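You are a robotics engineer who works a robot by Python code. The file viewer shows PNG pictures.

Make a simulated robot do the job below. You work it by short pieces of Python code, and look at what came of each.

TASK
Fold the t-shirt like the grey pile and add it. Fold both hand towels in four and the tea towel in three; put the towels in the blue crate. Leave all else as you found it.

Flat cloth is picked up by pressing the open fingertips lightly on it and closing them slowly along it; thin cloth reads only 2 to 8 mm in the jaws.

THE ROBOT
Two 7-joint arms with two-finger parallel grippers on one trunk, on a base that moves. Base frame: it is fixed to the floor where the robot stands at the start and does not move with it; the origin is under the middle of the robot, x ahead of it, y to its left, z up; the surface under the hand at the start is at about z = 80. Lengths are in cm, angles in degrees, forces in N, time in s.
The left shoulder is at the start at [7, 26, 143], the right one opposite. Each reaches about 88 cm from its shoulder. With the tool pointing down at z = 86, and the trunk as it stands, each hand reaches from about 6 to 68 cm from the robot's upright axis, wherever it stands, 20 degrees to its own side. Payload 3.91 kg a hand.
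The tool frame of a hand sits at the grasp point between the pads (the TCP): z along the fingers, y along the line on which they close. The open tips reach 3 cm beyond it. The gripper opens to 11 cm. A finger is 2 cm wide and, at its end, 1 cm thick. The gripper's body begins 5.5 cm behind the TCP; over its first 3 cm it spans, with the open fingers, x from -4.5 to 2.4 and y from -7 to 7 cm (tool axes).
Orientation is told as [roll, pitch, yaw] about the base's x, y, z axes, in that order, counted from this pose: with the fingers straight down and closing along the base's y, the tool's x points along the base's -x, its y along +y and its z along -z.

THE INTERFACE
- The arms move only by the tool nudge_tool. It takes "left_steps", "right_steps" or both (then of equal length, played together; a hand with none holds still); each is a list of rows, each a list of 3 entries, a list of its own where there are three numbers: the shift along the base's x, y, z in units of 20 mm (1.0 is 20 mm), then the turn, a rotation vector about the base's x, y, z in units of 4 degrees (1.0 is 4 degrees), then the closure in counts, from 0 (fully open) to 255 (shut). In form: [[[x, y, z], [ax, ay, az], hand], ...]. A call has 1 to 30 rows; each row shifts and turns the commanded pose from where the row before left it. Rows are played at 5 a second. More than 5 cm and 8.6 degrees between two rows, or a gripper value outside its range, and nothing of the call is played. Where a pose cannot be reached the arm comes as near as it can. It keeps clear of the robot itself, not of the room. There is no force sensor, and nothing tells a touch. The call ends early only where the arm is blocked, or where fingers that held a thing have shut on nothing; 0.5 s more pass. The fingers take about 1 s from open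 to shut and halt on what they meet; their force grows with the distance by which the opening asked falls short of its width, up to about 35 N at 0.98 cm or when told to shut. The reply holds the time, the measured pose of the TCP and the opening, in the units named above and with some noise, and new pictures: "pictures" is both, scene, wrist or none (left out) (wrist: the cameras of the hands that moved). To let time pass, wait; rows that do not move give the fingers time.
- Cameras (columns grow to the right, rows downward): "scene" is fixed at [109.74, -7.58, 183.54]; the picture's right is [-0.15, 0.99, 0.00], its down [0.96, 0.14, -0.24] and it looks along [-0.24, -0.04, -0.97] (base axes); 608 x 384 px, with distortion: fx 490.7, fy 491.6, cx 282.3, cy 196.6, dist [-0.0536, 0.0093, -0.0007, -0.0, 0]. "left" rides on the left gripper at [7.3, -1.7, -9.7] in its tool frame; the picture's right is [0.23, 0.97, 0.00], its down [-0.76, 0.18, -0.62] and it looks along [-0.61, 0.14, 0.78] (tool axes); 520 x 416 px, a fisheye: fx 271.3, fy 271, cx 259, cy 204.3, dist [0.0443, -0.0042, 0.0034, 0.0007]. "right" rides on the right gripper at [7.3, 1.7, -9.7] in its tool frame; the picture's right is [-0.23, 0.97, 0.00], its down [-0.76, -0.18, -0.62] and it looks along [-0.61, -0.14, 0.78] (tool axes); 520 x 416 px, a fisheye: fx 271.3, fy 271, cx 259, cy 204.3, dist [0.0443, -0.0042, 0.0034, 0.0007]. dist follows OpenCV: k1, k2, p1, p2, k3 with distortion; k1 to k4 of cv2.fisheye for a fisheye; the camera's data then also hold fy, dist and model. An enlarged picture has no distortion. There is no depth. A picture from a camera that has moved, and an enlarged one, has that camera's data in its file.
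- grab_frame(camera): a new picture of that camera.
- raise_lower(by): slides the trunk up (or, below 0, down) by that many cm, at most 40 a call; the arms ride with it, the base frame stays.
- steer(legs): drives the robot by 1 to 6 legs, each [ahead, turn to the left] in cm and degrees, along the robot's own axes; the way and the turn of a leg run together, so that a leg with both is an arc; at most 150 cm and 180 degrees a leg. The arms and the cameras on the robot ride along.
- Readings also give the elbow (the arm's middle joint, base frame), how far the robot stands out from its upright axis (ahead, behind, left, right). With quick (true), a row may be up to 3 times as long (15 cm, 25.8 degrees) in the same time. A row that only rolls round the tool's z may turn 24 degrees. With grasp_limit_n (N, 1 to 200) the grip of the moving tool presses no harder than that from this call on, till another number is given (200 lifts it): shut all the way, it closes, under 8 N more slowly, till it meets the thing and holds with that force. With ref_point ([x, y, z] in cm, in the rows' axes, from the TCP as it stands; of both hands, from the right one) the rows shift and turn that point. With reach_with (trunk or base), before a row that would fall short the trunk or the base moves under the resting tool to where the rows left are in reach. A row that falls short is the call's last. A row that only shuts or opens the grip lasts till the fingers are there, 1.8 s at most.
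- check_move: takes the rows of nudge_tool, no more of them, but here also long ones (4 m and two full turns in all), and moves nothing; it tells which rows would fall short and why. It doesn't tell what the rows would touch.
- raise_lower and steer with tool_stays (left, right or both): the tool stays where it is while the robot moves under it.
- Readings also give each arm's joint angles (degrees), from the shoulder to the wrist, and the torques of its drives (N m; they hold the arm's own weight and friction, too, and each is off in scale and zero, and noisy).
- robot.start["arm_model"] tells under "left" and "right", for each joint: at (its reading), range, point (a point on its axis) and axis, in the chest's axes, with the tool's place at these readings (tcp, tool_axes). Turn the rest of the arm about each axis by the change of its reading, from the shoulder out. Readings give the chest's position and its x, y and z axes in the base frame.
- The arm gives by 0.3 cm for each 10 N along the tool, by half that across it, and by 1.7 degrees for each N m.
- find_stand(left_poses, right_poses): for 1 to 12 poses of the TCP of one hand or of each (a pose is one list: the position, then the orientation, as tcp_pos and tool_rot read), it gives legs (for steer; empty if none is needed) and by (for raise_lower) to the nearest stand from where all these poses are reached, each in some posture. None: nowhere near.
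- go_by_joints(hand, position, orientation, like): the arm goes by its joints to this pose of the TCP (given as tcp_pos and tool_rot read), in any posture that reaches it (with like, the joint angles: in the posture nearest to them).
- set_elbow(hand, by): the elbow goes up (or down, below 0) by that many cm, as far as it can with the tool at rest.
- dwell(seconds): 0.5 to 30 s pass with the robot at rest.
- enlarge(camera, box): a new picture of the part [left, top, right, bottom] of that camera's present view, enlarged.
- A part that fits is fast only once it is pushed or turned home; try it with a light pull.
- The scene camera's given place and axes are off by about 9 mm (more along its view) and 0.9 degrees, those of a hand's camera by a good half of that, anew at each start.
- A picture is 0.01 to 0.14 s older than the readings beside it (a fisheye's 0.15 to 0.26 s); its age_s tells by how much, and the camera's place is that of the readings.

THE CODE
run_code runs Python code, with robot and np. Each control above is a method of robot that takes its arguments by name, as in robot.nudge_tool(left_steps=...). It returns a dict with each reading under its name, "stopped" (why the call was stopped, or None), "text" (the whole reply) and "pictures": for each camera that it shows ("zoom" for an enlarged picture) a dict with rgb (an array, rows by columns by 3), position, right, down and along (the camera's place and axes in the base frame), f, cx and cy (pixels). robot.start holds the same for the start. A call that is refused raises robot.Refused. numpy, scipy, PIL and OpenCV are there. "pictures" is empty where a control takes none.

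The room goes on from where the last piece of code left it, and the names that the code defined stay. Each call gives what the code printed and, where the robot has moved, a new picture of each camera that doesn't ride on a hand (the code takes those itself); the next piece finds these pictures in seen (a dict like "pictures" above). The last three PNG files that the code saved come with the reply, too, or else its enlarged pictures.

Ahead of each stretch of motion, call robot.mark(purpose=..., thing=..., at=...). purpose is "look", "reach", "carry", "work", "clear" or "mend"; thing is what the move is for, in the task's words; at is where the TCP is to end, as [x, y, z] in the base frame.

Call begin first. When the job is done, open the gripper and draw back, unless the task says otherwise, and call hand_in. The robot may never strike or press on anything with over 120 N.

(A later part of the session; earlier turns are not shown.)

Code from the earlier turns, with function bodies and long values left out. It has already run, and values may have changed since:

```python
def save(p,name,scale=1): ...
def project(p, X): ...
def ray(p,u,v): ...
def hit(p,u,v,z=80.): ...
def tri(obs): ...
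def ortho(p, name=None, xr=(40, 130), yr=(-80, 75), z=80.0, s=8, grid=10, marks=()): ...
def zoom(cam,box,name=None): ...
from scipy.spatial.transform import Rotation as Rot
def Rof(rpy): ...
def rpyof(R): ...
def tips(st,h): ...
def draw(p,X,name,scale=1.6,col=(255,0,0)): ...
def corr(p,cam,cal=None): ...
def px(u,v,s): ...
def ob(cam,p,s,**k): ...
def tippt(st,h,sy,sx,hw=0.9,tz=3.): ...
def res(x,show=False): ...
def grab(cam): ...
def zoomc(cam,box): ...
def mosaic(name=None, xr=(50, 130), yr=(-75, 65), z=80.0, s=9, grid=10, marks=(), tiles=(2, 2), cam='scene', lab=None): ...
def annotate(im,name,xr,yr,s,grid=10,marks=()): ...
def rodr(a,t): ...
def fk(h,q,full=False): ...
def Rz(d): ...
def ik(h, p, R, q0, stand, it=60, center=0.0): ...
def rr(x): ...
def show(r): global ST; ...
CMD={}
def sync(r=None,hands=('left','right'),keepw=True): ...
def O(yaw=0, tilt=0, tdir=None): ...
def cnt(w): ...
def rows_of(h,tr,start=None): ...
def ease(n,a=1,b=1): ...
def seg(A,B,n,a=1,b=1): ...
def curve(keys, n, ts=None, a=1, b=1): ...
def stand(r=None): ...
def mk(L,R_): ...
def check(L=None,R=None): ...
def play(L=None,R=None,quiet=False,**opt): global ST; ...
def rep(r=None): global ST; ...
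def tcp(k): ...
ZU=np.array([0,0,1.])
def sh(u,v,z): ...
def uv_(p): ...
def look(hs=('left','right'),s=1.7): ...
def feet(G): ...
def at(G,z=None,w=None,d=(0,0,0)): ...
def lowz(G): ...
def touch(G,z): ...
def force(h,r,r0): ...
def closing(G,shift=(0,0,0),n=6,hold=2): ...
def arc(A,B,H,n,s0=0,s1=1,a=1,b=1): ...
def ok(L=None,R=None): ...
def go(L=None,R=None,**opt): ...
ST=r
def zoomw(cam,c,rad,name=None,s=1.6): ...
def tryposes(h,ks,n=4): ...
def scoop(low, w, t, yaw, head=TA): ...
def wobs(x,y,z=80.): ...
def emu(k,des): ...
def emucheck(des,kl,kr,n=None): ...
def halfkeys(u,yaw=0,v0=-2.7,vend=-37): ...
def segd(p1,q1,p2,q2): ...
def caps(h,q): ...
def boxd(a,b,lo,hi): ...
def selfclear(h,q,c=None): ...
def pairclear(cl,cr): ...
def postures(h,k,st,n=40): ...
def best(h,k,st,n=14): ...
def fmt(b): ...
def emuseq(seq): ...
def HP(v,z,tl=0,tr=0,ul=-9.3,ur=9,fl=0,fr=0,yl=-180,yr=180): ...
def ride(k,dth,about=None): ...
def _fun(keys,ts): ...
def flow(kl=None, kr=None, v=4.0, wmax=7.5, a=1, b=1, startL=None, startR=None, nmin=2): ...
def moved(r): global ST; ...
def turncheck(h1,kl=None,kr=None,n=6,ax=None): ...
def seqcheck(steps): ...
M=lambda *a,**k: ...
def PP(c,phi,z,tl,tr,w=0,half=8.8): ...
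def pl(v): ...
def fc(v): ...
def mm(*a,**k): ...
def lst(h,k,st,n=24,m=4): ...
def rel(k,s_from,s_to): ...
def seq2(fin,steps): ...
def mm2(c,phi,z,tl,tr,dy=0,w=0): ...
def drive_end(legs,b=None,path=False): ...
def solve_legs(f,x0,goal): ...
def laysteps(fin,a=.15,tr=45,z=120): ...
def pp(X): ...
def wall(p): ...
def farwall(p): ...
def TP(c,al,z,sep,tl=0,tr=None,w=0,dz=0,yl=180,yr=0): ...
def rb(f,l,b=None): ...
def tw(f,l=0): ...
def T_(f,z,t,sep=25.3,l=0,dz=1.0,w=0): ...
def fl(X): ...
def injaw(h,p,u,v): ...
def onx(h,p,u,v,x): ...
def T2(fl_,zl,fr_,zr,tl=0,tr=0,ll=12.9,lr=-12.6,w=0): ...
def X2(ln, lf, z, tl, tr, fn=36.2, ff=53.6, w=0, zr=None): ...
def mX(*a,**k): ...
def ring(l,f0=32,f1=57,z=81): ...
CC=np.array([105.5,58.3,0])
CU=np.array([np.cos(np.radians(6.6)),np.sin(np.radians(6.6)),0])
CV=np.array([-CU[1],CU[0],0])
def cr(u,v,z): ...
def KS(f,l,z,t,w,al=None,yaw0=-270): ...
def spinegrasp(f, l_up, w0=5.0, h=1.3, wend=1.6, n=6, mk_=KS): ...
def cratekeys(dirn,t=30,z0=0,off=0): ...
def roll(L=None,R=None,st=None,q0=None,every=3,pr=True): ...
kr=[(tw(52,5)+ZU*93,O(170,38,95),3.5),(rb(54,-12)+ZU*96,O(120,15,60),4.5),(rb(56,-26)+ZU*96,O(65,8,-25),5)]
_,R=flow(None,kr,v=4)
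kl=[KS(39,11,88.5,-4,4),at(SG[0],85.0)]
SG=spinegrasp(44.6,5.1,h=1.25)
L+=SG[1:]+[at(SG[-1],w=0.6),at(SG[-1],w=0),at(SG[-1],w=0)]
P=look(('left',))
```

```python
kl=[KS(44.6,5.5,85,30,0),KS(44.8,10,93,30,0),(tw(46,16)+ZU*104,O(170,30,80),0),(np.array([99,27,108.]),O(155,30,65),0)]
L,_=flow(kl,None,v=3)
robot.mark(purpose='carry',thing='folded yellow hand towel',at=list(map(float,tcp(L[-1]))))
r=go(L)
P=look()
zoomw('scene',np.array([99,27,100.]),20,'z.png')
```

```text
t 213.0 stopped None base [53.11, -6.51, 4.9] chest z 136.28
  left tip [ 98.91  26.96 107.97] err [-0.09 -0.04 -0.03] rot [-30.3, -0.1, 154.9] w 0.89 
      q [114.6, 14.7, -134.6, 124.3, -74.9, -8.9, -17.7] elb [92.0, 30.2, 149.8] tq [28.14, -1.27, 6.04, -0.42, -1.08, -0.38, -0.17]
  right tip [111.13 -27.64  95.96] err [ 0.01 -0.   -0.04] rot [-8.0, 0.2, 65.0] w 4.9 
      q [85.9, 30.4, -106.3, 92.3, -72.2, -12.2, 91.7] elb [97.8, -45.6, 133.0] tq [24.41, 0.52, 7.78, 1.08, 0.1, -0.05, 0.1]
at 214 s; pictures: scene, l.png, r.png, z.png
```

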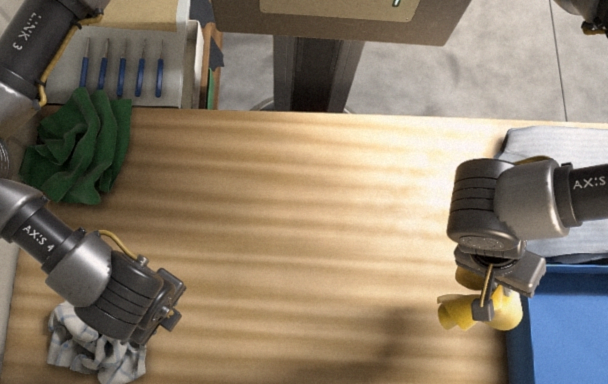

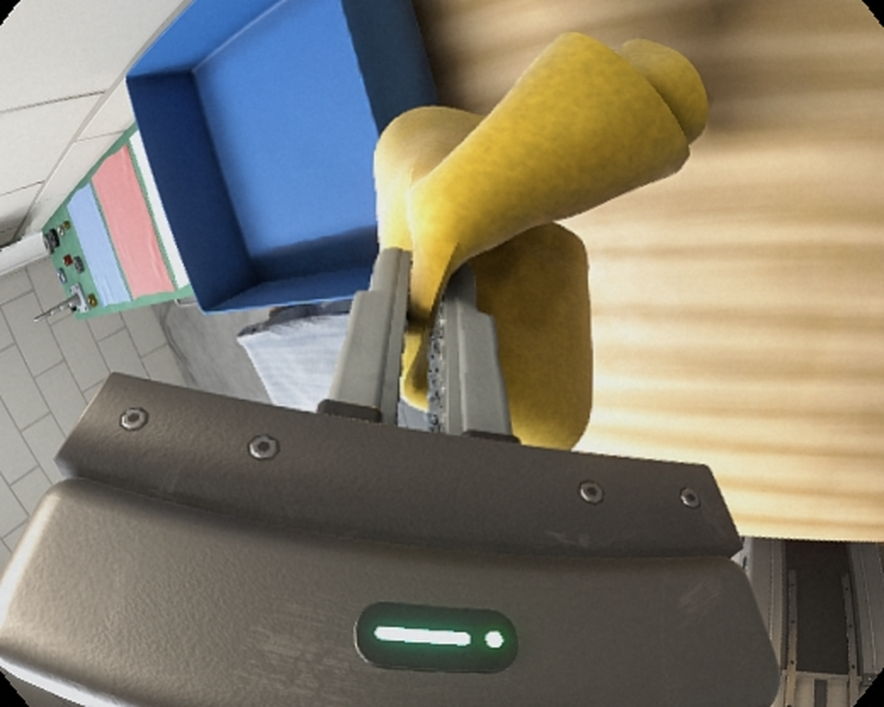

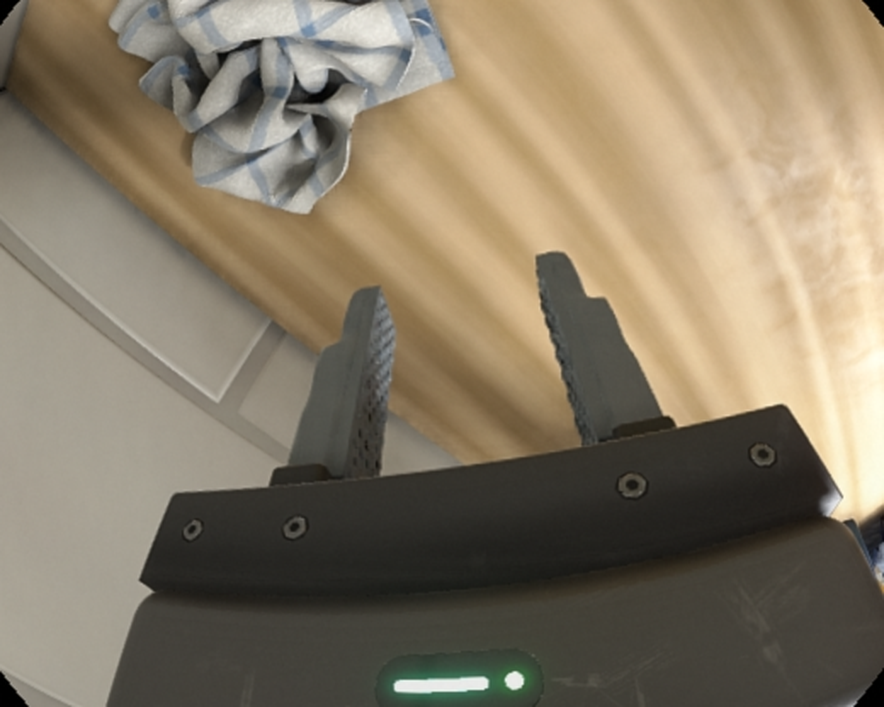

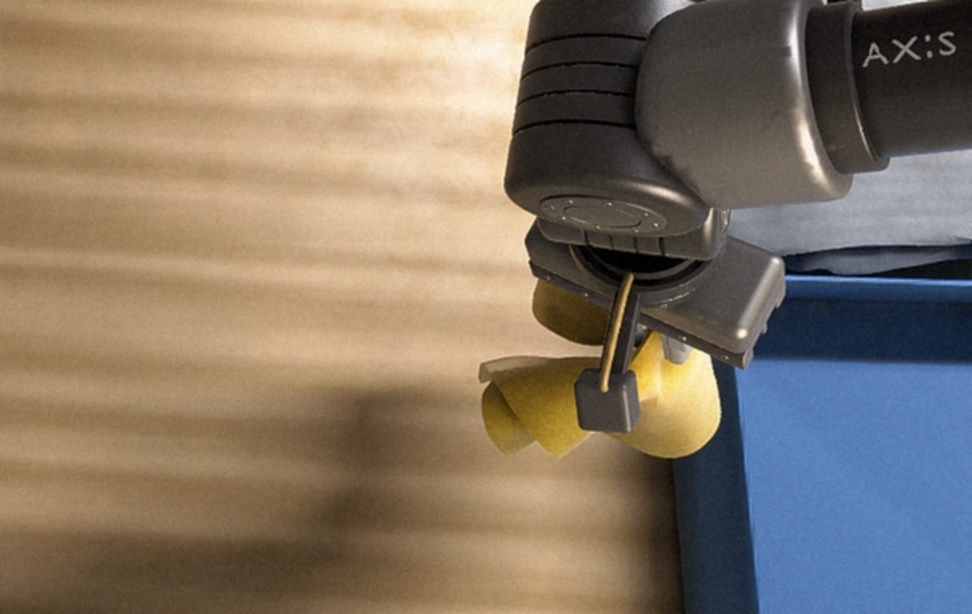

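```python
pz=zoomw('scene',np.array([100,25,102.]),11,'z.png',s=2.0)
pl_=zoomc('left',[200,0,440,280]); save(pl_,'l2.png',2.0)
print(pl_['rgb'].shape)
tipL=CMD['left'][0]; print(tipL,project(pz,tipL))
```

```text
(520, 520, 3)
[ 99.  27. 108.] [381.58208257 169.53647035]
at 216 s; pictures: z.png, l2.png
```

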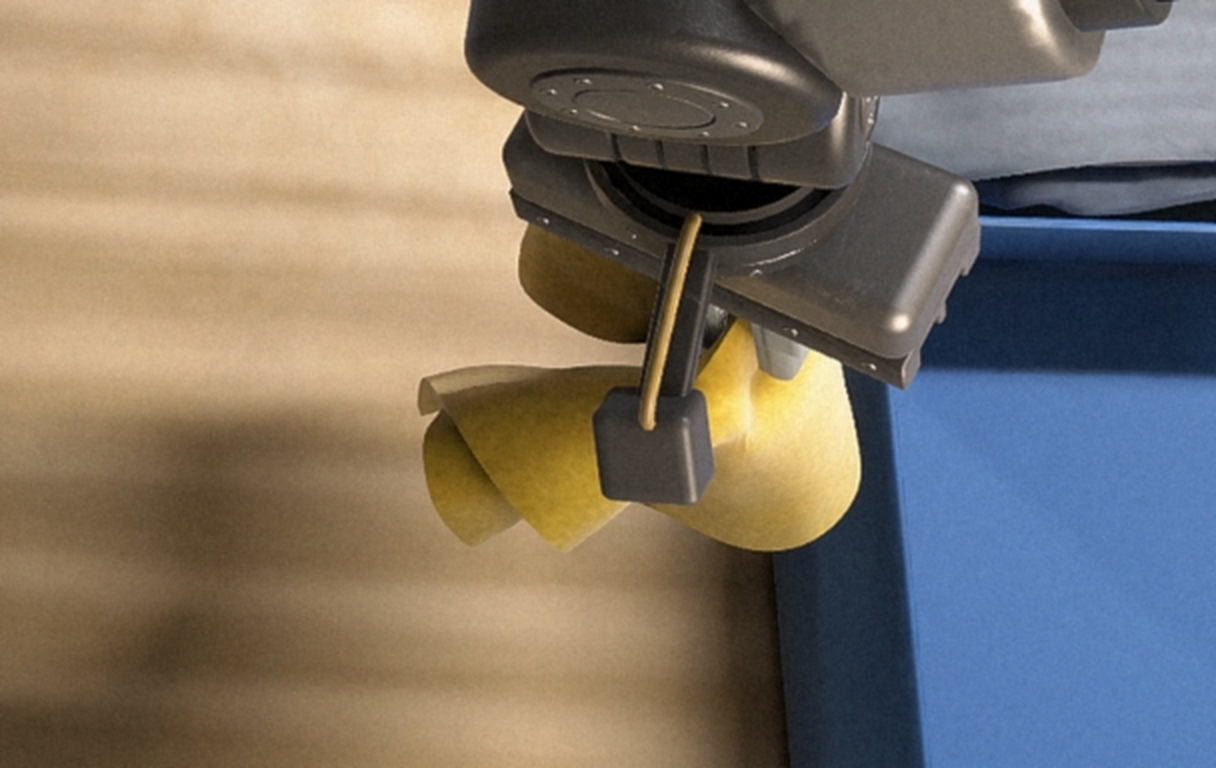

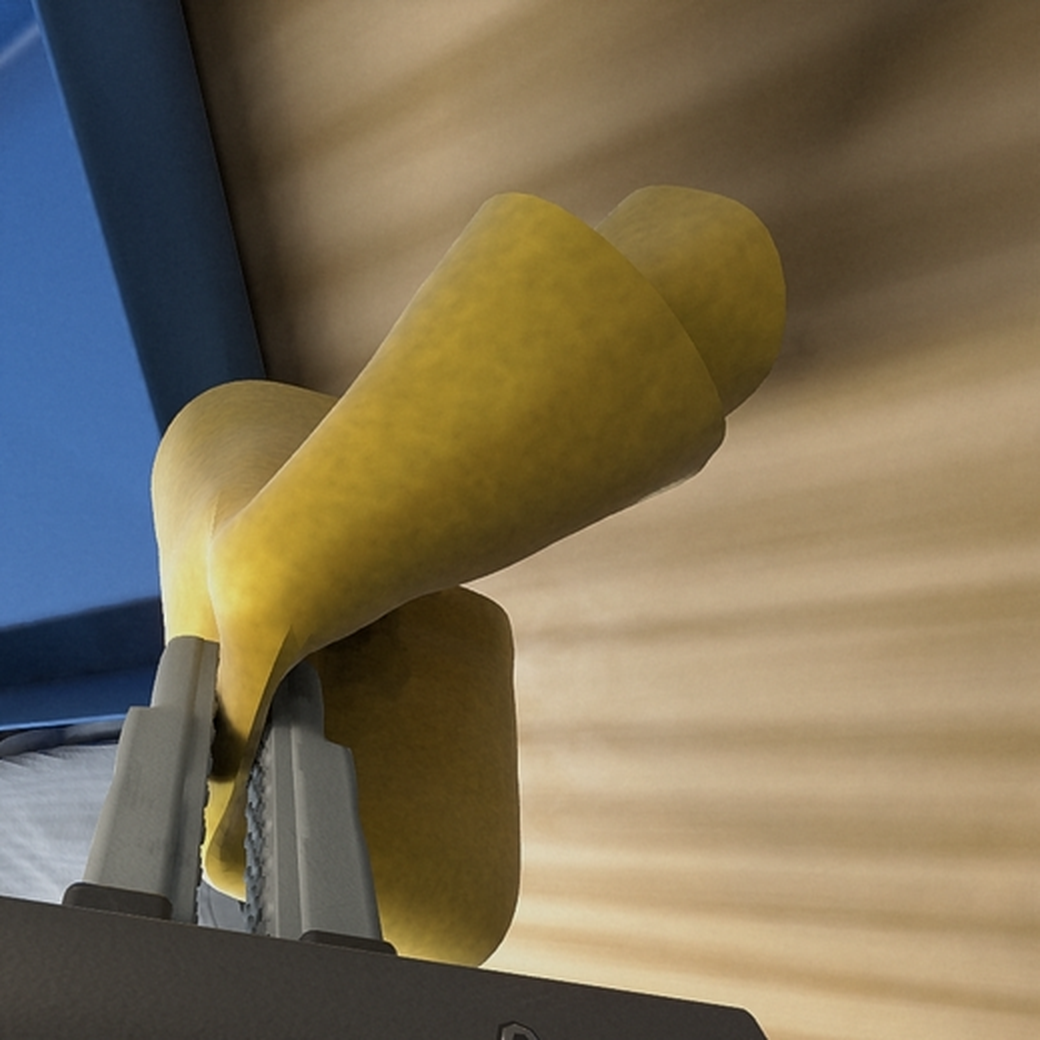

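```python
Fh=np.array([np.cos(np.radians(65)),np.sin(np.radians(65)),0]); Sh=np.array([Fh[1],-Fh[0],0])
def hd_(X): d=np.array(X)-tipL; return np.round([d@Fh,d@Sh,d[2]],1)
for n,a,b in [('spine end',(425,382),(722,435)),('lobe',(565,550),(512,195)),('lobe2',(472,543),(655,187)),('belly',(780,550),(245,381)),('far wing',(610,340),(470,590)),('far wing2',(520,260),(520,760))]:
    X=tri([(pz,*px(*a,2.0)),(pl_,*px(*b,2.0))]); 
    print(n,X if not isinstance(X,tuple) else (hd_(X[0]),X[1:]), hd_(X) if not isinstance(X,tuple) else '')
```

```text
spine end (array([-6.3,  5.9, -6.6]), ([np.float64(0.46831109361809115), np.float64(0.4683110936181128)],)) 
lobe (array([-1.7,  8.6, -1.8]), ([np.float64(0.09872812865004363), np.float64(0.09872812865004768)],)) 
lobe2 (array([-3.1,  9.4, -5.3]), ([np.float64(0.008748512447728611), np.float64(0.008748512447753093)],)) 
belly (array([  7.6,   3. , -11.4]), ([np.float64(0.3930698024230426), np.float64(0.39306980242305445)],)) 
far wing (array([-2.9,  1.9, -4.2]), ([np.float64(0.459241337857475), np.float64(0.45924133785750293)],)) 
far wing2 (array([-6.2,  0.6, -2.9]), ([np.float64(0.7581525788579102), np.float64(0.7581525788579088)],))
at 216 s; pictures: none, as the robot has not moved
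```

```python
def CK(u,v,z,t,w=0,al=96.6): return (cr(u,v,z),O(al-270,t,al),w)
print(np.round([(CMD['left'][0]-CC)@CU,(CMD['left'][0]-CC)@CV],1))
for u in (-2,-3.5):
  for t in (15,22,30):
    ks=[CK(u-1,-25,101,t+3),CK(u,-17.5,95,t),CK(u,-11,93.5,t),CK(u,-6,89,t),CK(u,-1,83.5,t),CK(u,3,82.5,t),CK(u,8,83,t,3)]
    L,_=flow(ks,None,v=2.5)
    print(u,t,len(L),ok(L))
q=roll(L)
```

```text
[-10.1 -30.3]
CHECK: left hand would fall short: row 22 (row 22: joint 3 at its end (1 is at the shoulder); short by 1.6 cm and 0.0 degrees; another posture of the arm reaches the last pose; with reach_with the robot looks for a place from which the rows are in reach)
-2 15 23 False
CHECK: left hand would fall short: row 23 (row 23: joint 3 at its end (1 is at the shoulder); short by 0.7 cm and 0.0 degrees; another posture of the arm reaches the last pose; with reach_with the robot looks for a place from which the rows are in reach)
-2 22 23 False
-2 30 23 True
-3.5 15 22 True
-3.5 22 22 True
-3.5 30 22 True
2 pair 30.2 l elb [93, 30, 146] q [109, 14, -137, 108, -75, -4, -18] sc 5.2 e 0.0 r elb [98, -46, 133] q [86, 30, -106, 92, -72, -12, 92] sc 7.3 e 0.0 wall 19.8
5 pair 32.3 l elb [94, 31, 141] q [101, 15, -141, 90, -74, 2, -17] sc 5.4 e 0.0 r elb [98, -46, 133] q [86, 30, -106, 92, -72, -12, 92] sc 7.3 e 0.0 wall 19.8
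8 pair 38.7 l elb [93, 35, 138] q [97, 21, -144, 84, -66, -2, -26] sc 6.3 e 0.0 r elb [98, -46, 133] q [86, 30, -106, 92, -72, -12, 92] sc 7.3 e 0.0 wall 19.8
11 pair 45.9 l elb [91, 39, 136] q [94, 29, -144, 78, -63, -5, -37] sc 7.3 e 0.0 r elb [98, -46, 133] q [86, 30, -106, 92, -72, -12, 92] sc 7.3 e 0.0 wall 19.8
14 pair 48.1 l elb [89, 41, 131] q [86, 32, -145, 66, -56, -5, -45] sc 7.4 e 0.0 r elb [98, -46, 133] q [86, 30, -106, 92, -72, -12, 92] sc 7.3 e 0.0 wall 19.8
17 pair 48.2 l elb [88, 41, 126] q [76, 32, -145, 49, -49, 0, -54] sc 7.6 e 0.0 r elb [98, -46, 133] q [86, 30, -106, 92, -72, -12, 92] sc 7.3 e 0.0 wall 19.8
20 pair 48.4 l elb [86, 41, 123] q [70, 33, -145, 33, -44, 9, -64] sc 7.7 e 0.0 r elb [98, -46, 133] q [86, 30, -106, 92, -72, -12, 92] sc 7.3 e 0.0 wall 19.8
21 pair 48.4 l elb [86, 41, 122] q [69, 33, -145, 31, -44, 10, -65] sc 7.7 e 0.0 r elb [98, -46, 133] q [86, 30, -106, 92, -72, -12, 92] sc 7.3 e 0.0 wall 19.8
worst pair 30.0 wall 19.8
at 216 s; pictures: scene
```

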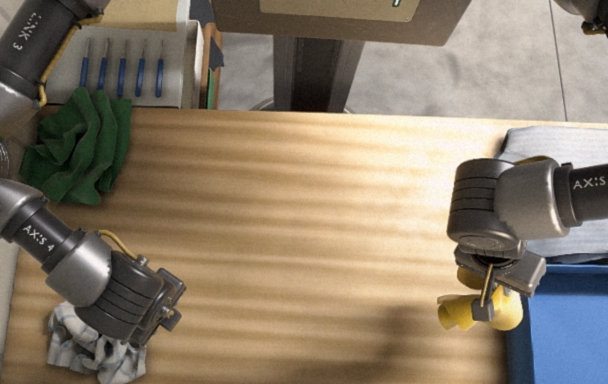

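```python
ks=[CK(-4,-25,101,22),CK(-2.8,-18,95.2,20),CK(-2.8,-12,93.5,20)]
L,_=flow(ks,None,v=2.2)
robot.mark(purpose='carry',thing='folded yellow hand towel into the blue crate',at=list(map(float,tcp(L[-1]))))
r=go(L)
P=look(('left',))
zoomw('scene',np.array([102,42,90.]),18,'z.png')
```

```text
t 219.0 stopped None base [53.11, -6.51, 4.9] chest z 136.46
  left tip [104.02  45.99  93.48] err [-0.08 -0.06 -0.02] rot [-20.3, 0.1, -173.5] w 0.89 
      q [89.7, 37.8, -126.0, 76.1, -68.2, -7.2, -47.6] elb [87.5, 43.6, 134.5] tq [31.68, 0.84, 7.76, -0.85, -0.36, -0.52, 0.09]
  right tip [111.12 -27.64  95.94] err [-0.   -0.01 -0.06] rot [-8.0, 0.3, 65.0] w 4.9 
      q [85.9, 30.3, -106.8, 92.1, -71.8, -12.2, 91.6] elb [97.9, -45.6, 133.1] tq [24.37, 0.13, 7.58, 0.8, 0.16, -0.1, 0.08]
at 220 s; pictures: scene, l.png, z.png
```

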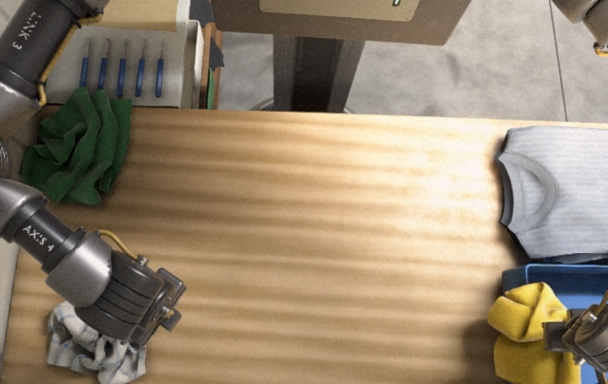

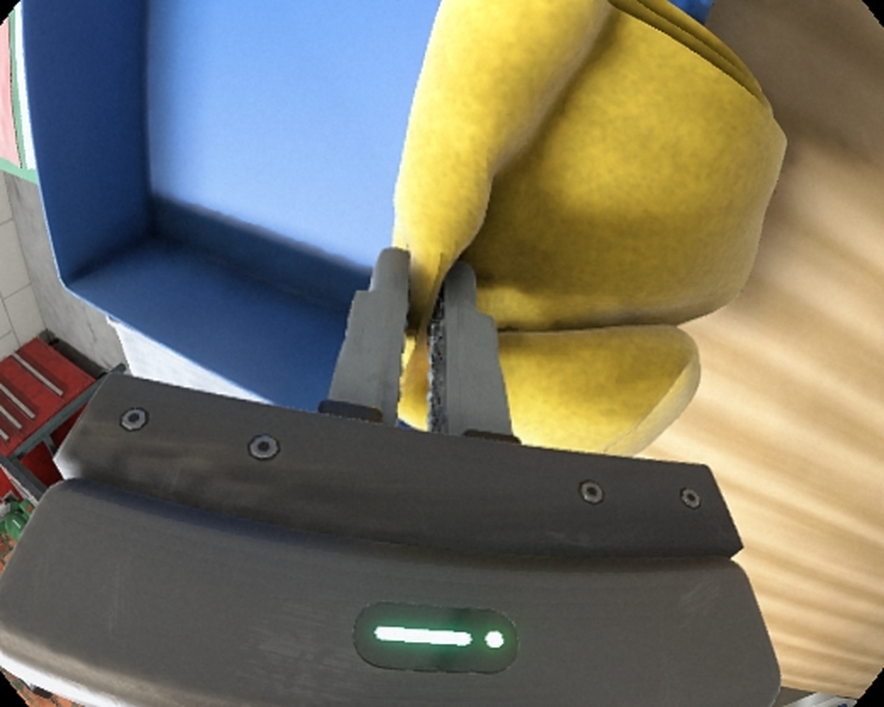

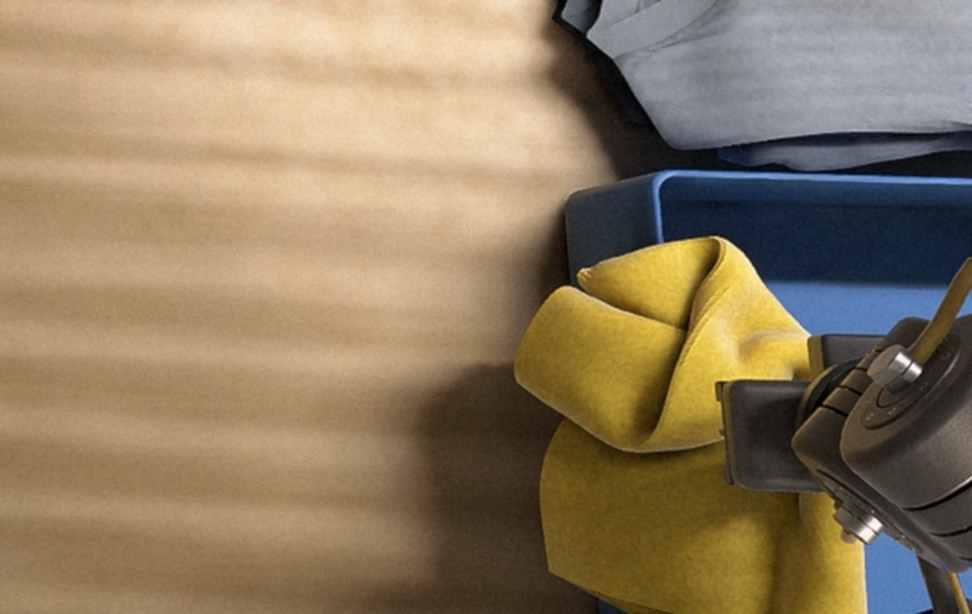

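```python
pz=zoomw('scene',np.array([101,39,93.]),9,'z.png',s=2.0)
pl_=zoomc('left',[250,120,470,300]); save(pl_,'l2.png',2.0)
ortho(zoomw('scene',np.array([102,40,93.]),14),'o.png',xr=(88,116),yr=(28,52),z=93,s=32,grid=5)
```

```text
at 220 s; pictures: z.png, l2.png, o.png
```

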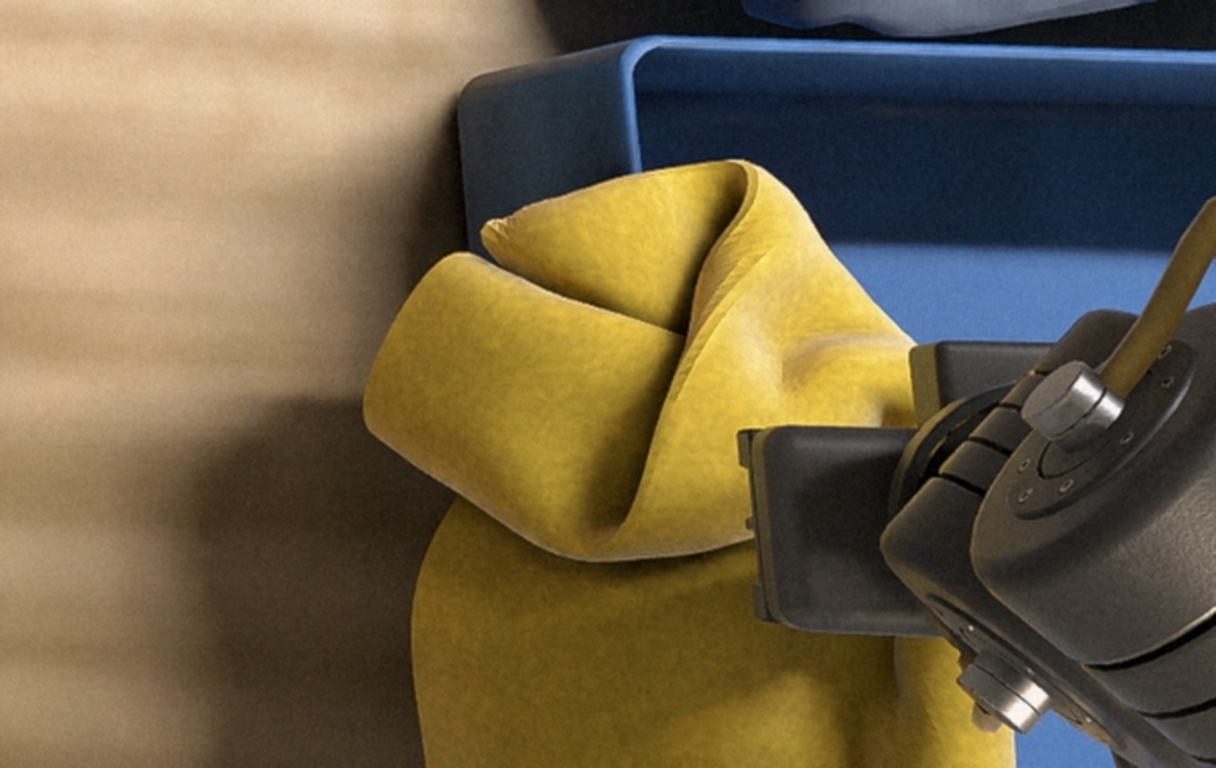

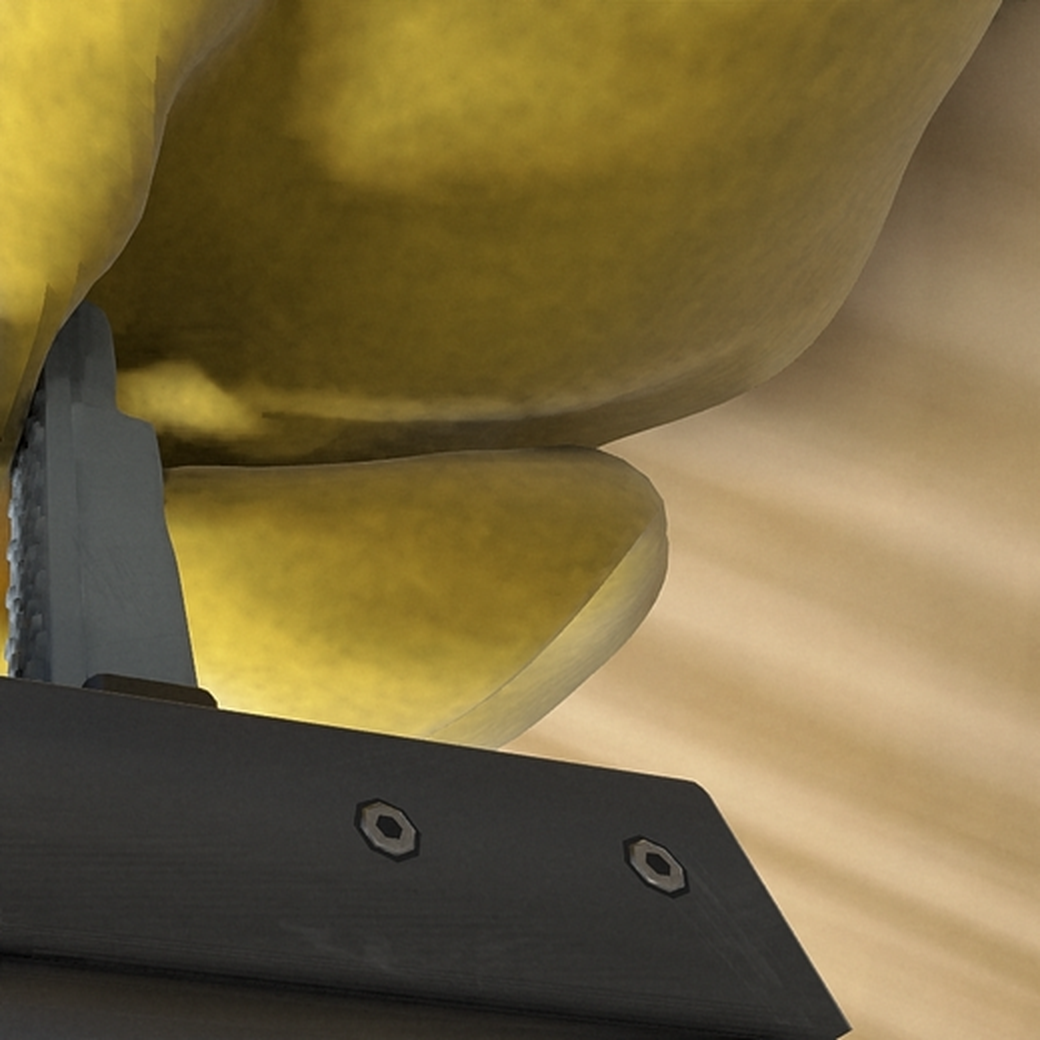

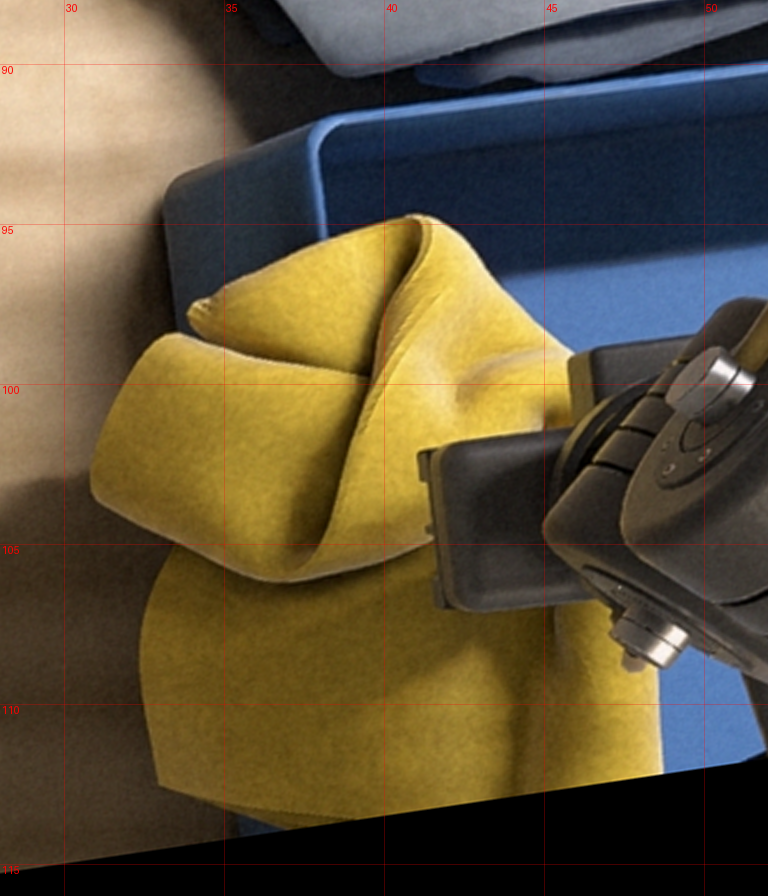

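```python
def CK(u,v,z,t,w=0,ph=0,al=96.6):
    Rr=Rot.from_rotvec(-CV*np.radians(ph)).as_matrix()
    return (cr(u,v,z),Rr@O(al-270,t,al),w)
print(CK(0,0,0,0,0,12)[1][:,2])
for ph in (10,14,18):
    ks=[CK(0,-9,92.5,20,0,ph*.5),CK(2.3,-6,89,20,0,ph),CK(2.5,-2,84.5,20,0,ph),CK(2.5,2,82.6,20,0,ph),CK(2.5,4,82.6,20,0,ph),CK(2.5,9,83.3,24,3,ph)]
    L,_=flow(ks,None,v=2)
    print(ph,len(L),ok(L))
q=roll(L)
```

```text
[ 0.20653381  0.02389678 -0.9781476 ]
CHECK: left hand would fall short: row 14 (row 14: joint 3 at its end (1 is at the shoulder); short by 1.3 cm and 1.0 degrees; another posture of the arm reaches the last pose; with reach_with the robot looks for a place from which the rows are in reach)
10 15 False
14 15 True
18 15 True
2 pair 49.4 l elb [86, 46, 134] q [88, 42, -126, 75, -59, -13, -50] sc 6.9 e 0.0 r elb [98, -46, 133] q [86, 30, -107, 92, -72, -12, 92] sc 7.3 e 0.0 wall 19.8
5 pair 49.7 l elb [84, 47, 131] q [82, 44, -127, 69, -43, -18, -55] sc 6.6 e 0.0 r elb [98, -46, 133] q [86, 30, -107, 92, -72, -12, 92] sc 7.3 e 0.0 wall 19.8
8 pair 49.5 l elb [84, 46, 127] q [75, 42, -128, 55, -35, -11, -61] sc 7.3 e 0.0 r elb [98, -46, 133] q [86, 30, -107, 92, -72, -12, 92] sc 7.3 e 0.0 wall 19.8
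11 pair 49.4 l elb [84, 45, 124] q [70, 41, -130, 40, -30, -1, -66] sc 7.9 e 0.0 r elb [98, -46, 133] q [86, 30, -107, 92, -72, -12, 92] sc 7.3 e 0.0 wall 19.8
14 pair 49.2 l elb [84, 44, 122] q [67, 39, -131, 30, -29, 4, -68] sc 8.2 e 0.0 r elb [98, -46, 133] q [86, 30, -107, 92, -72, -12, 92] sc 7.3 e 0.0 wall 19.8
worst pair 49.0 wall 19.8
at 220 s; pictures: scene
```

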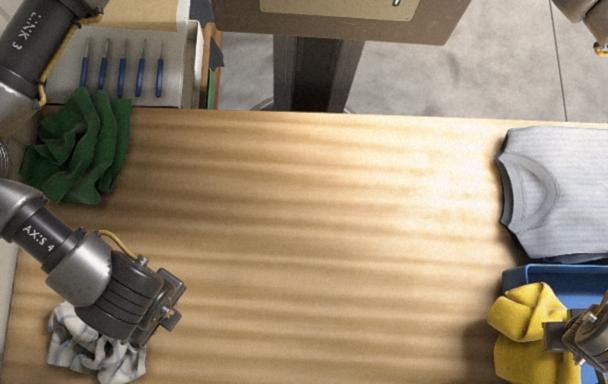

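```python
ph=14
ks=[CK(0,-9.5,92.3,20,0,ph*.5),CK(2.2,-6.5,88.8,20,0,ph),CK(2.5,-2.5,84.5,20,0,ph),CK(2.5,2.5,82.8,20,0,ph)]
L,_=flow(ks,None,v=1.7)
robot.mark(purpose='carry',thing='folded yellow hand towel into the blue crate',at=list(map(float,tcp(L[-1]))))
r=go(L)
P=look(('left',))
zoomw('scene',np.array([106,52,82.]),16,'z.png')
```

```text
t 222.8 stopped None base [53.11, -6.51, 4.9] chest z 136.25
  left tip [107.63  60.93  82.85] err [-0.06 -0.14  0.05] rot [-20.2, 13.8, -173.6] w 0.89 
      q [69.7, 39.6, -122.3, 39.9, -38.9, -2.3, -71.4] elb [84.3, 44.2, 124.0] tq [30.0, 7.36, 4.13, -2.13, 0.16, -0.5, 0.01]
  right tip [111.13 -27.65  95.96] err [ 0.01 -0.01 -0.04] rot [-8.0, 0.2, 65.0] w 4.9 
      q [86.1, 30.3, -106.7, 92.3, -72.0, -12.0, 91.8] elb [97.9, -45.6, 133.1] tq [24.73, 1.03, 7.58, 1.15, 0.0, -0.14, 0.02]
at 223 s; pictures: scene, l.png, z.png
```

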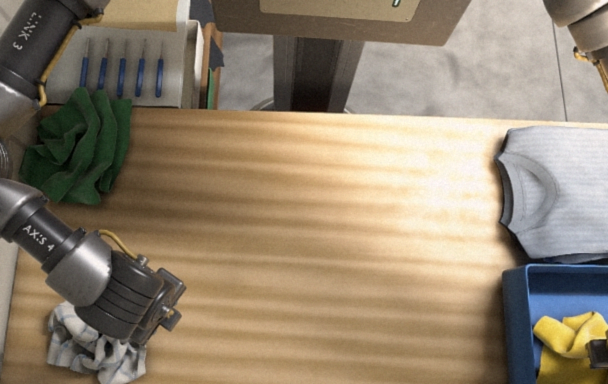

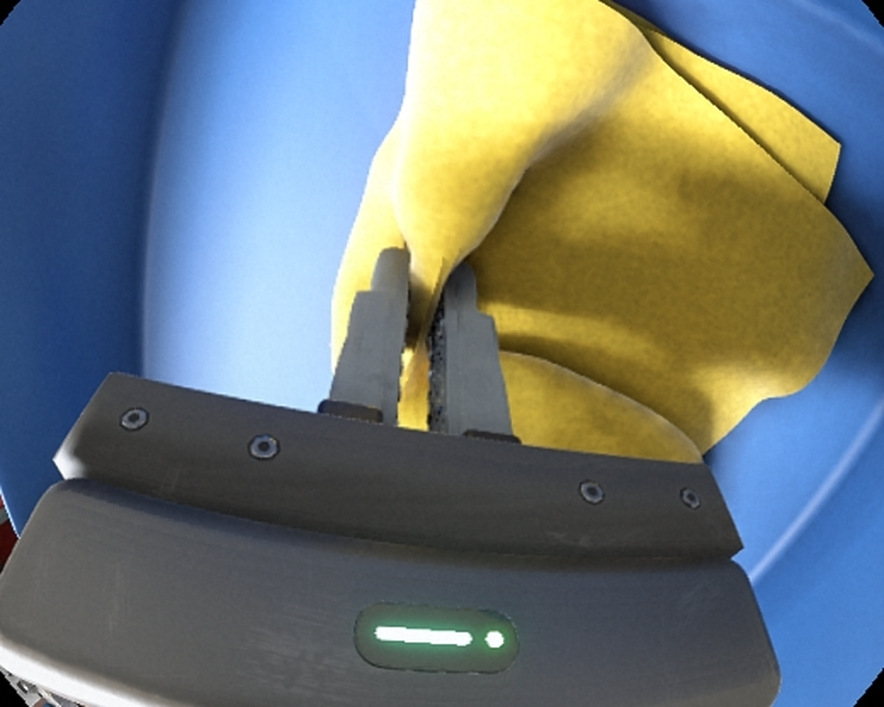

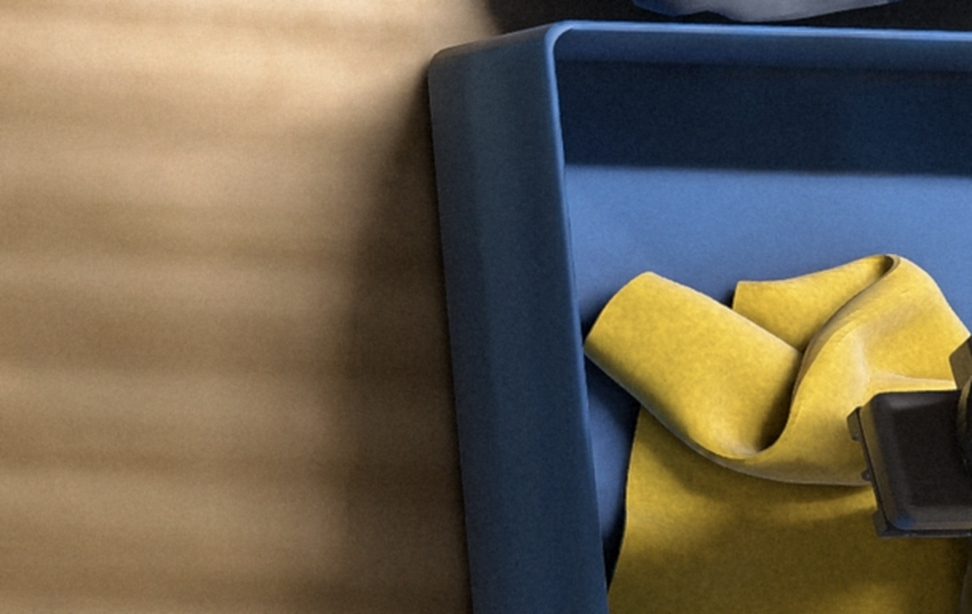

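```python
def KF(f,l,z,t,w=0,yaw=95,td=5): return (tw(f,l)+ZU*z,O(yaw,t,td),w)
ks=[CK(2,0,90,20,0,14),CK(0,-5,102,18,0,12),CK(-4,-14,111,15,0,10,al=80),KF(44,20,111,12,0,135,30),KF(37,7,103,8,0,100,5),KF(39,4,95,8),KF(45,4,88.5,12),KF(52,4,84.2,16),KF(59,4,82.8,20)]
L,_=flow(ks,None,v=3.2)
print(len(L),ok(L)); q=roll(L)
```

```text
34 True
2 pair 50.0 l elb [83, 47, 129] q [79, 46, -121, 57, -46, -10, -68] sc 7.4 e 0.0 r elb [98, -46, 133] q [86, 30, -107, 92, -72, -12, 92] sc 7.3 e 0.0 wall 19.8
5 pair 50.6 l elb [81, 50, 135] q [92, 52, -119, 74, -61, -14, -62] sc 7.0 e 0.0 r elb [98, -46, 133] q [86, 30, -107, 92, -72, -12, 92] sc 7.3 e 0.0 wall 19.8
8 pair 50.9 l elb [80, 51, 140] q [103, 54, -117, 90, -74, -14, -57] sc 6.9 e 0.0 r elb [98, -46, 133] q [86, 30, -107, 92, -72, -12, 92] sc 7.3 e 0.0 wall 19.8
11 pair 50.8 l elb [79, 50, 143] q [109, 53, -114, 107, -82, -11, -53] sc 7.1 e 0.0 r elb [98, -46, 133] q [86, 30, -107, 92, -72, -12, 92] sc 7.3 e 0.0 wall 19.8
14 pair 45.8 l elb [81, 49, 145] q [111, 50, -113, 123, -82, -8, -53] sc 7.3 e 0.0 r elb [98, -46, 133] q [86, 30, -107, 92, -72, -12, 92] sc 7.3 e 0.0 wall 19.8
17 pair 39.1 l elb [84, 45, 146] q [111, 42, -110, 137, -80, -5, -50] sc 7.5 e 0.0 r elb [98, -46, 133] q [86, 30, -107, 92, -72, -12, 92] sc 7.3 e 0.0 wall 19.8
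20 pair 31.5 l elb [90, 29, 155] q [124, 13, -144, 142, -41, -16, -54] sc 4.7 e 0.1 r elb [98, -46, 133] q [86, 30, -107, 92, -72, -12, 92] sc 7.3 e 0.0 wall 19.8
23 pair 27.6 l elb [94, 23, 147] q [110, 4, -142, 135, -41, -23, -62] sc 3.7 e 0.0 r elb [98, -46, 133] q [86, 30, -107, 92, -72, -12, 92] sc 7.3 e 0.0 wall 19.8
26 pair 24.7 l elb [96, 24, 139] q [98, 4, -144, 119, -40, -25, -76] sc 3.9 e 0.0 r elb [98, -46, 133] q [86, 30, -107, 92, -72, -12, 92] sc 7.3 e 0.0 wall 19.8
29 pair 24.3 l elb [96, 25, 133] q [89, 6, -145, 99, -36, -23, -90] sc 4.1 e 0.0 r elb [98, -46, 133] q [86, 30, -107, 92, -72, -12, 92] sc 7.3 e 0.0 wall 19.8
32 pair 25.1 l elb [95, 24, 130] q [85, 4, -145, 81, -31, -17, -100] sc 3.9 e 0.0 r elb [98, -46, 133] q [86, 30, -107, 92, -72, -12, 92] sc 7.3 e 0.0 wall 19.8
33 pair 25.2 l elb [95, 24, 130] q [85, 4, -145, 80, -31, -17, -100] sc 3.9 e 0.0 r elb [98, -46, 133] q [86, 30, -107, 92, -72, -12, 92] sc 7.3 e 0.0 wall 19.8
worst pair 24.3 wall 19.8
at 223 s; pictures: scene
```

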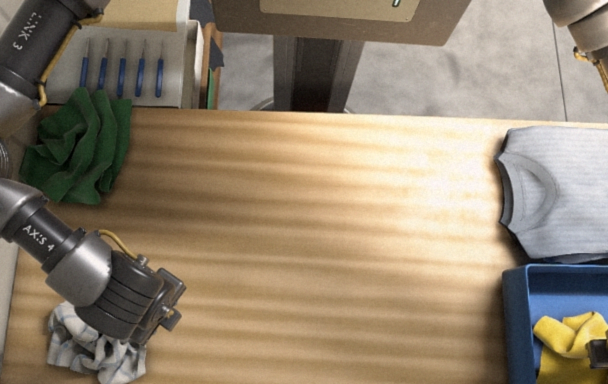

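```python
ks=[CK(2,0,90,20,0,14),CK(0,-5,102,18,0,12),CK(-4,-14,111,15,0,10,al=80),KF(46,20,111,12,0,135,30),KF(41,6,104,8,0,97,5)]
L,_=flow(ks,None,v=3.2)
robot.mark(purpose='mend',thing='yellow hand towel (halves shifted in the carry)',at=list(map(float,tcp(L[-1]))))
r=go(L)
P=look()
zoomw('scene',np.array([94,13,96.]),18,'z.png')
```

```text
t 227.9 stopped None base [53.11, -6.51, 4.9] chest z 136.38
  left tip [ 92.44  12.86 103.95] err [-0.14 -0.15 -0.05] rot [-8.2, 0.3, 97.1] w 0.84 
      q [104.1, 19.4, -117.9, 132.9, -66.7, -13.1, -68.4] elb [92.9, 32.8, 143.9] tq [26.57, -0.04, 9.22, 0.52, -0.07, -0.25, -0.17]
  right tip [111.12 -27.64  95.96] err [-0.   -0.   -0.04] rot [-8.0, 0.2, 65.0] w 4.9 
      q [86.0, 30.3, -106.7, 92.2, -71.9, -12.1, 91.7] elb [97.9, -45.6, 133.1] tq [24.72, 0.64, 7.23, 1.5, 0.07, -0.11, 0.13]
at 229 s; pictures: scene, l.png, r.png, z.png
```

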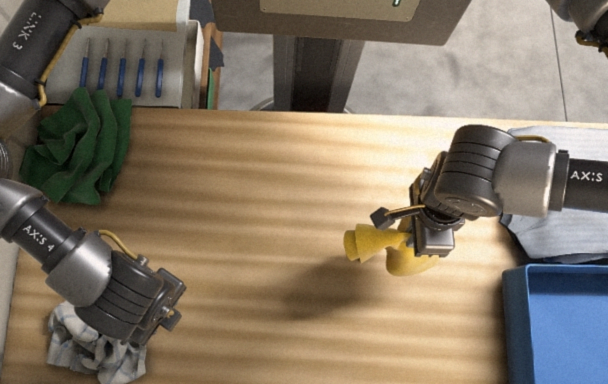

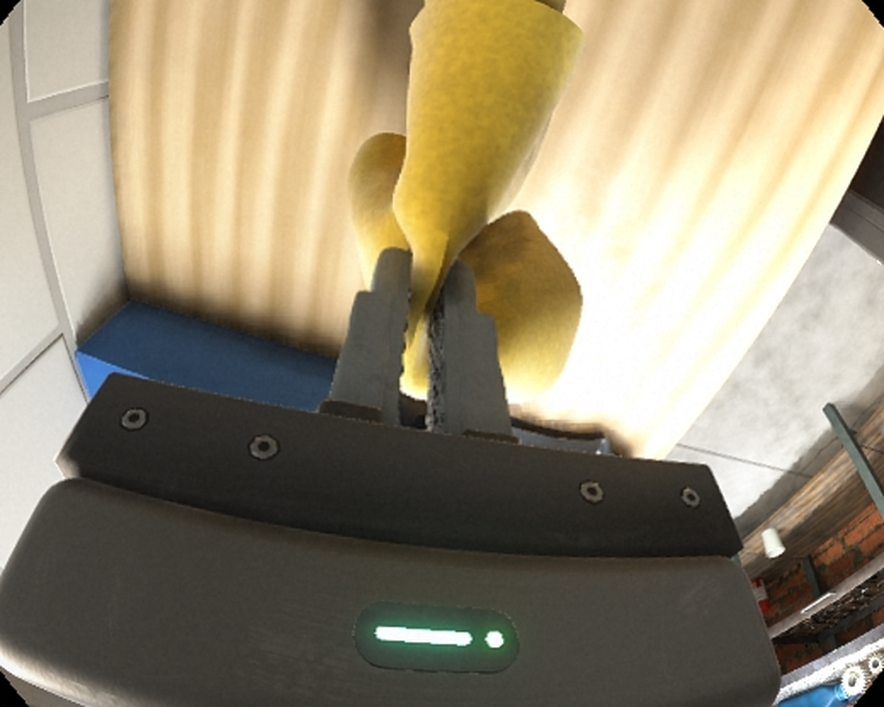

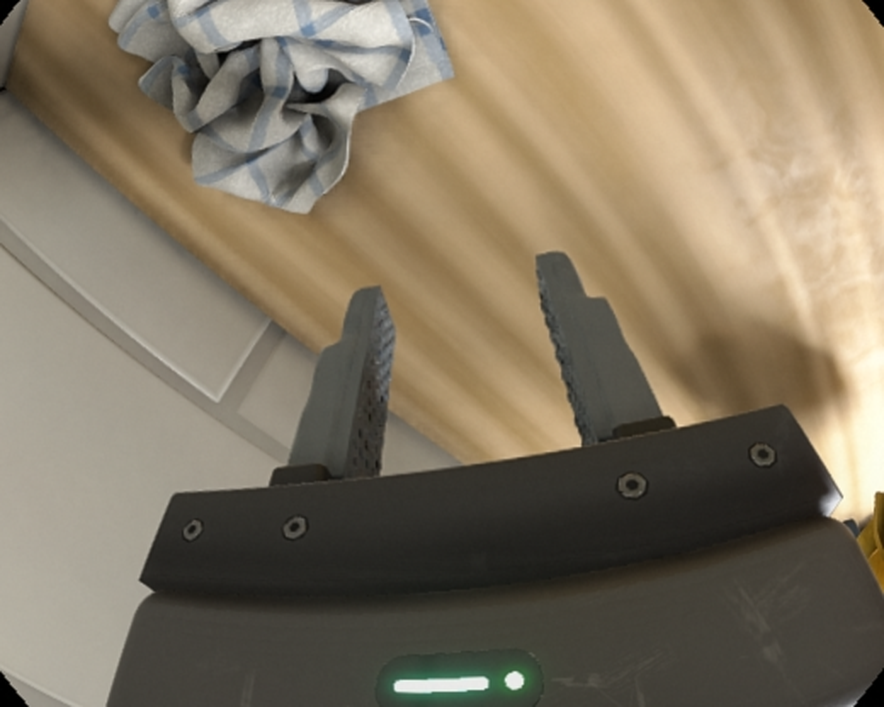

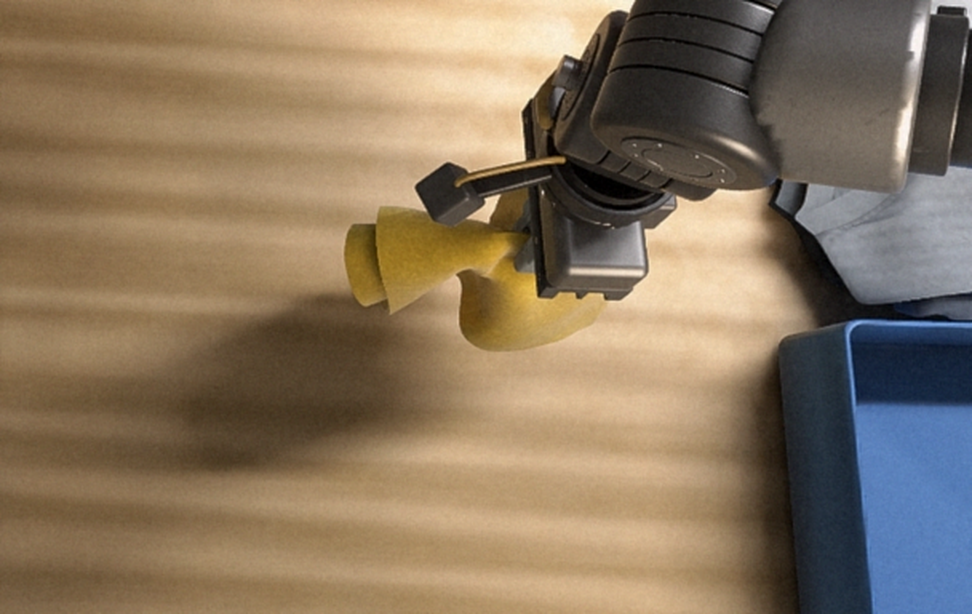

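```python
ks=[KF(41.5,4.5,97,6),KF(46,4,90.5,10),KF(53,4,85,16),KF(61,4,82.8,20)]
L,_=flow(ks,None,v=2.6)
robot.mark(purpose='mend',thing='yellow hand towel (lay on the table to refold)',at=list(map(float,tcp(L[-1]))))
r=go(L)
P=look(('left',))
zoomw('scene',np.array([105,12,82.]),18,'z.png')
```

```text
t 232.1 stopped None base [53.11, -6.51, 4.9] chest z 136.33
  left tip [112.5   12.66  82.72] err [-0.18 -0.1  -0.08] rot [-19.5, -0.2, 95.0] w 0.84 
      q [76.0, 11.2, -123.3, 72.3, -43.2, -20.5, -117.5] elb [93.6, 27.6, 125.6] tq [34.23, -0.33, 8.84, 0.09, 0.35, -0.67, 0.03]
  right tip [111.12 -27.64  95.96] err [-0.   -0.   -0.04] rot [-8.0, 0.2, 65.0] w 4.9 
      q [86.0, 30.3, -106.7, 92.2, -71.9, -12.1, 91.7] elb [97.9, -45.6, 133.1] tq [24.44, 0.27, 8.09, 1.15, 0.18, 0.05, 0.05]
at 232 s; pictures: scene, l.png, z.png
```

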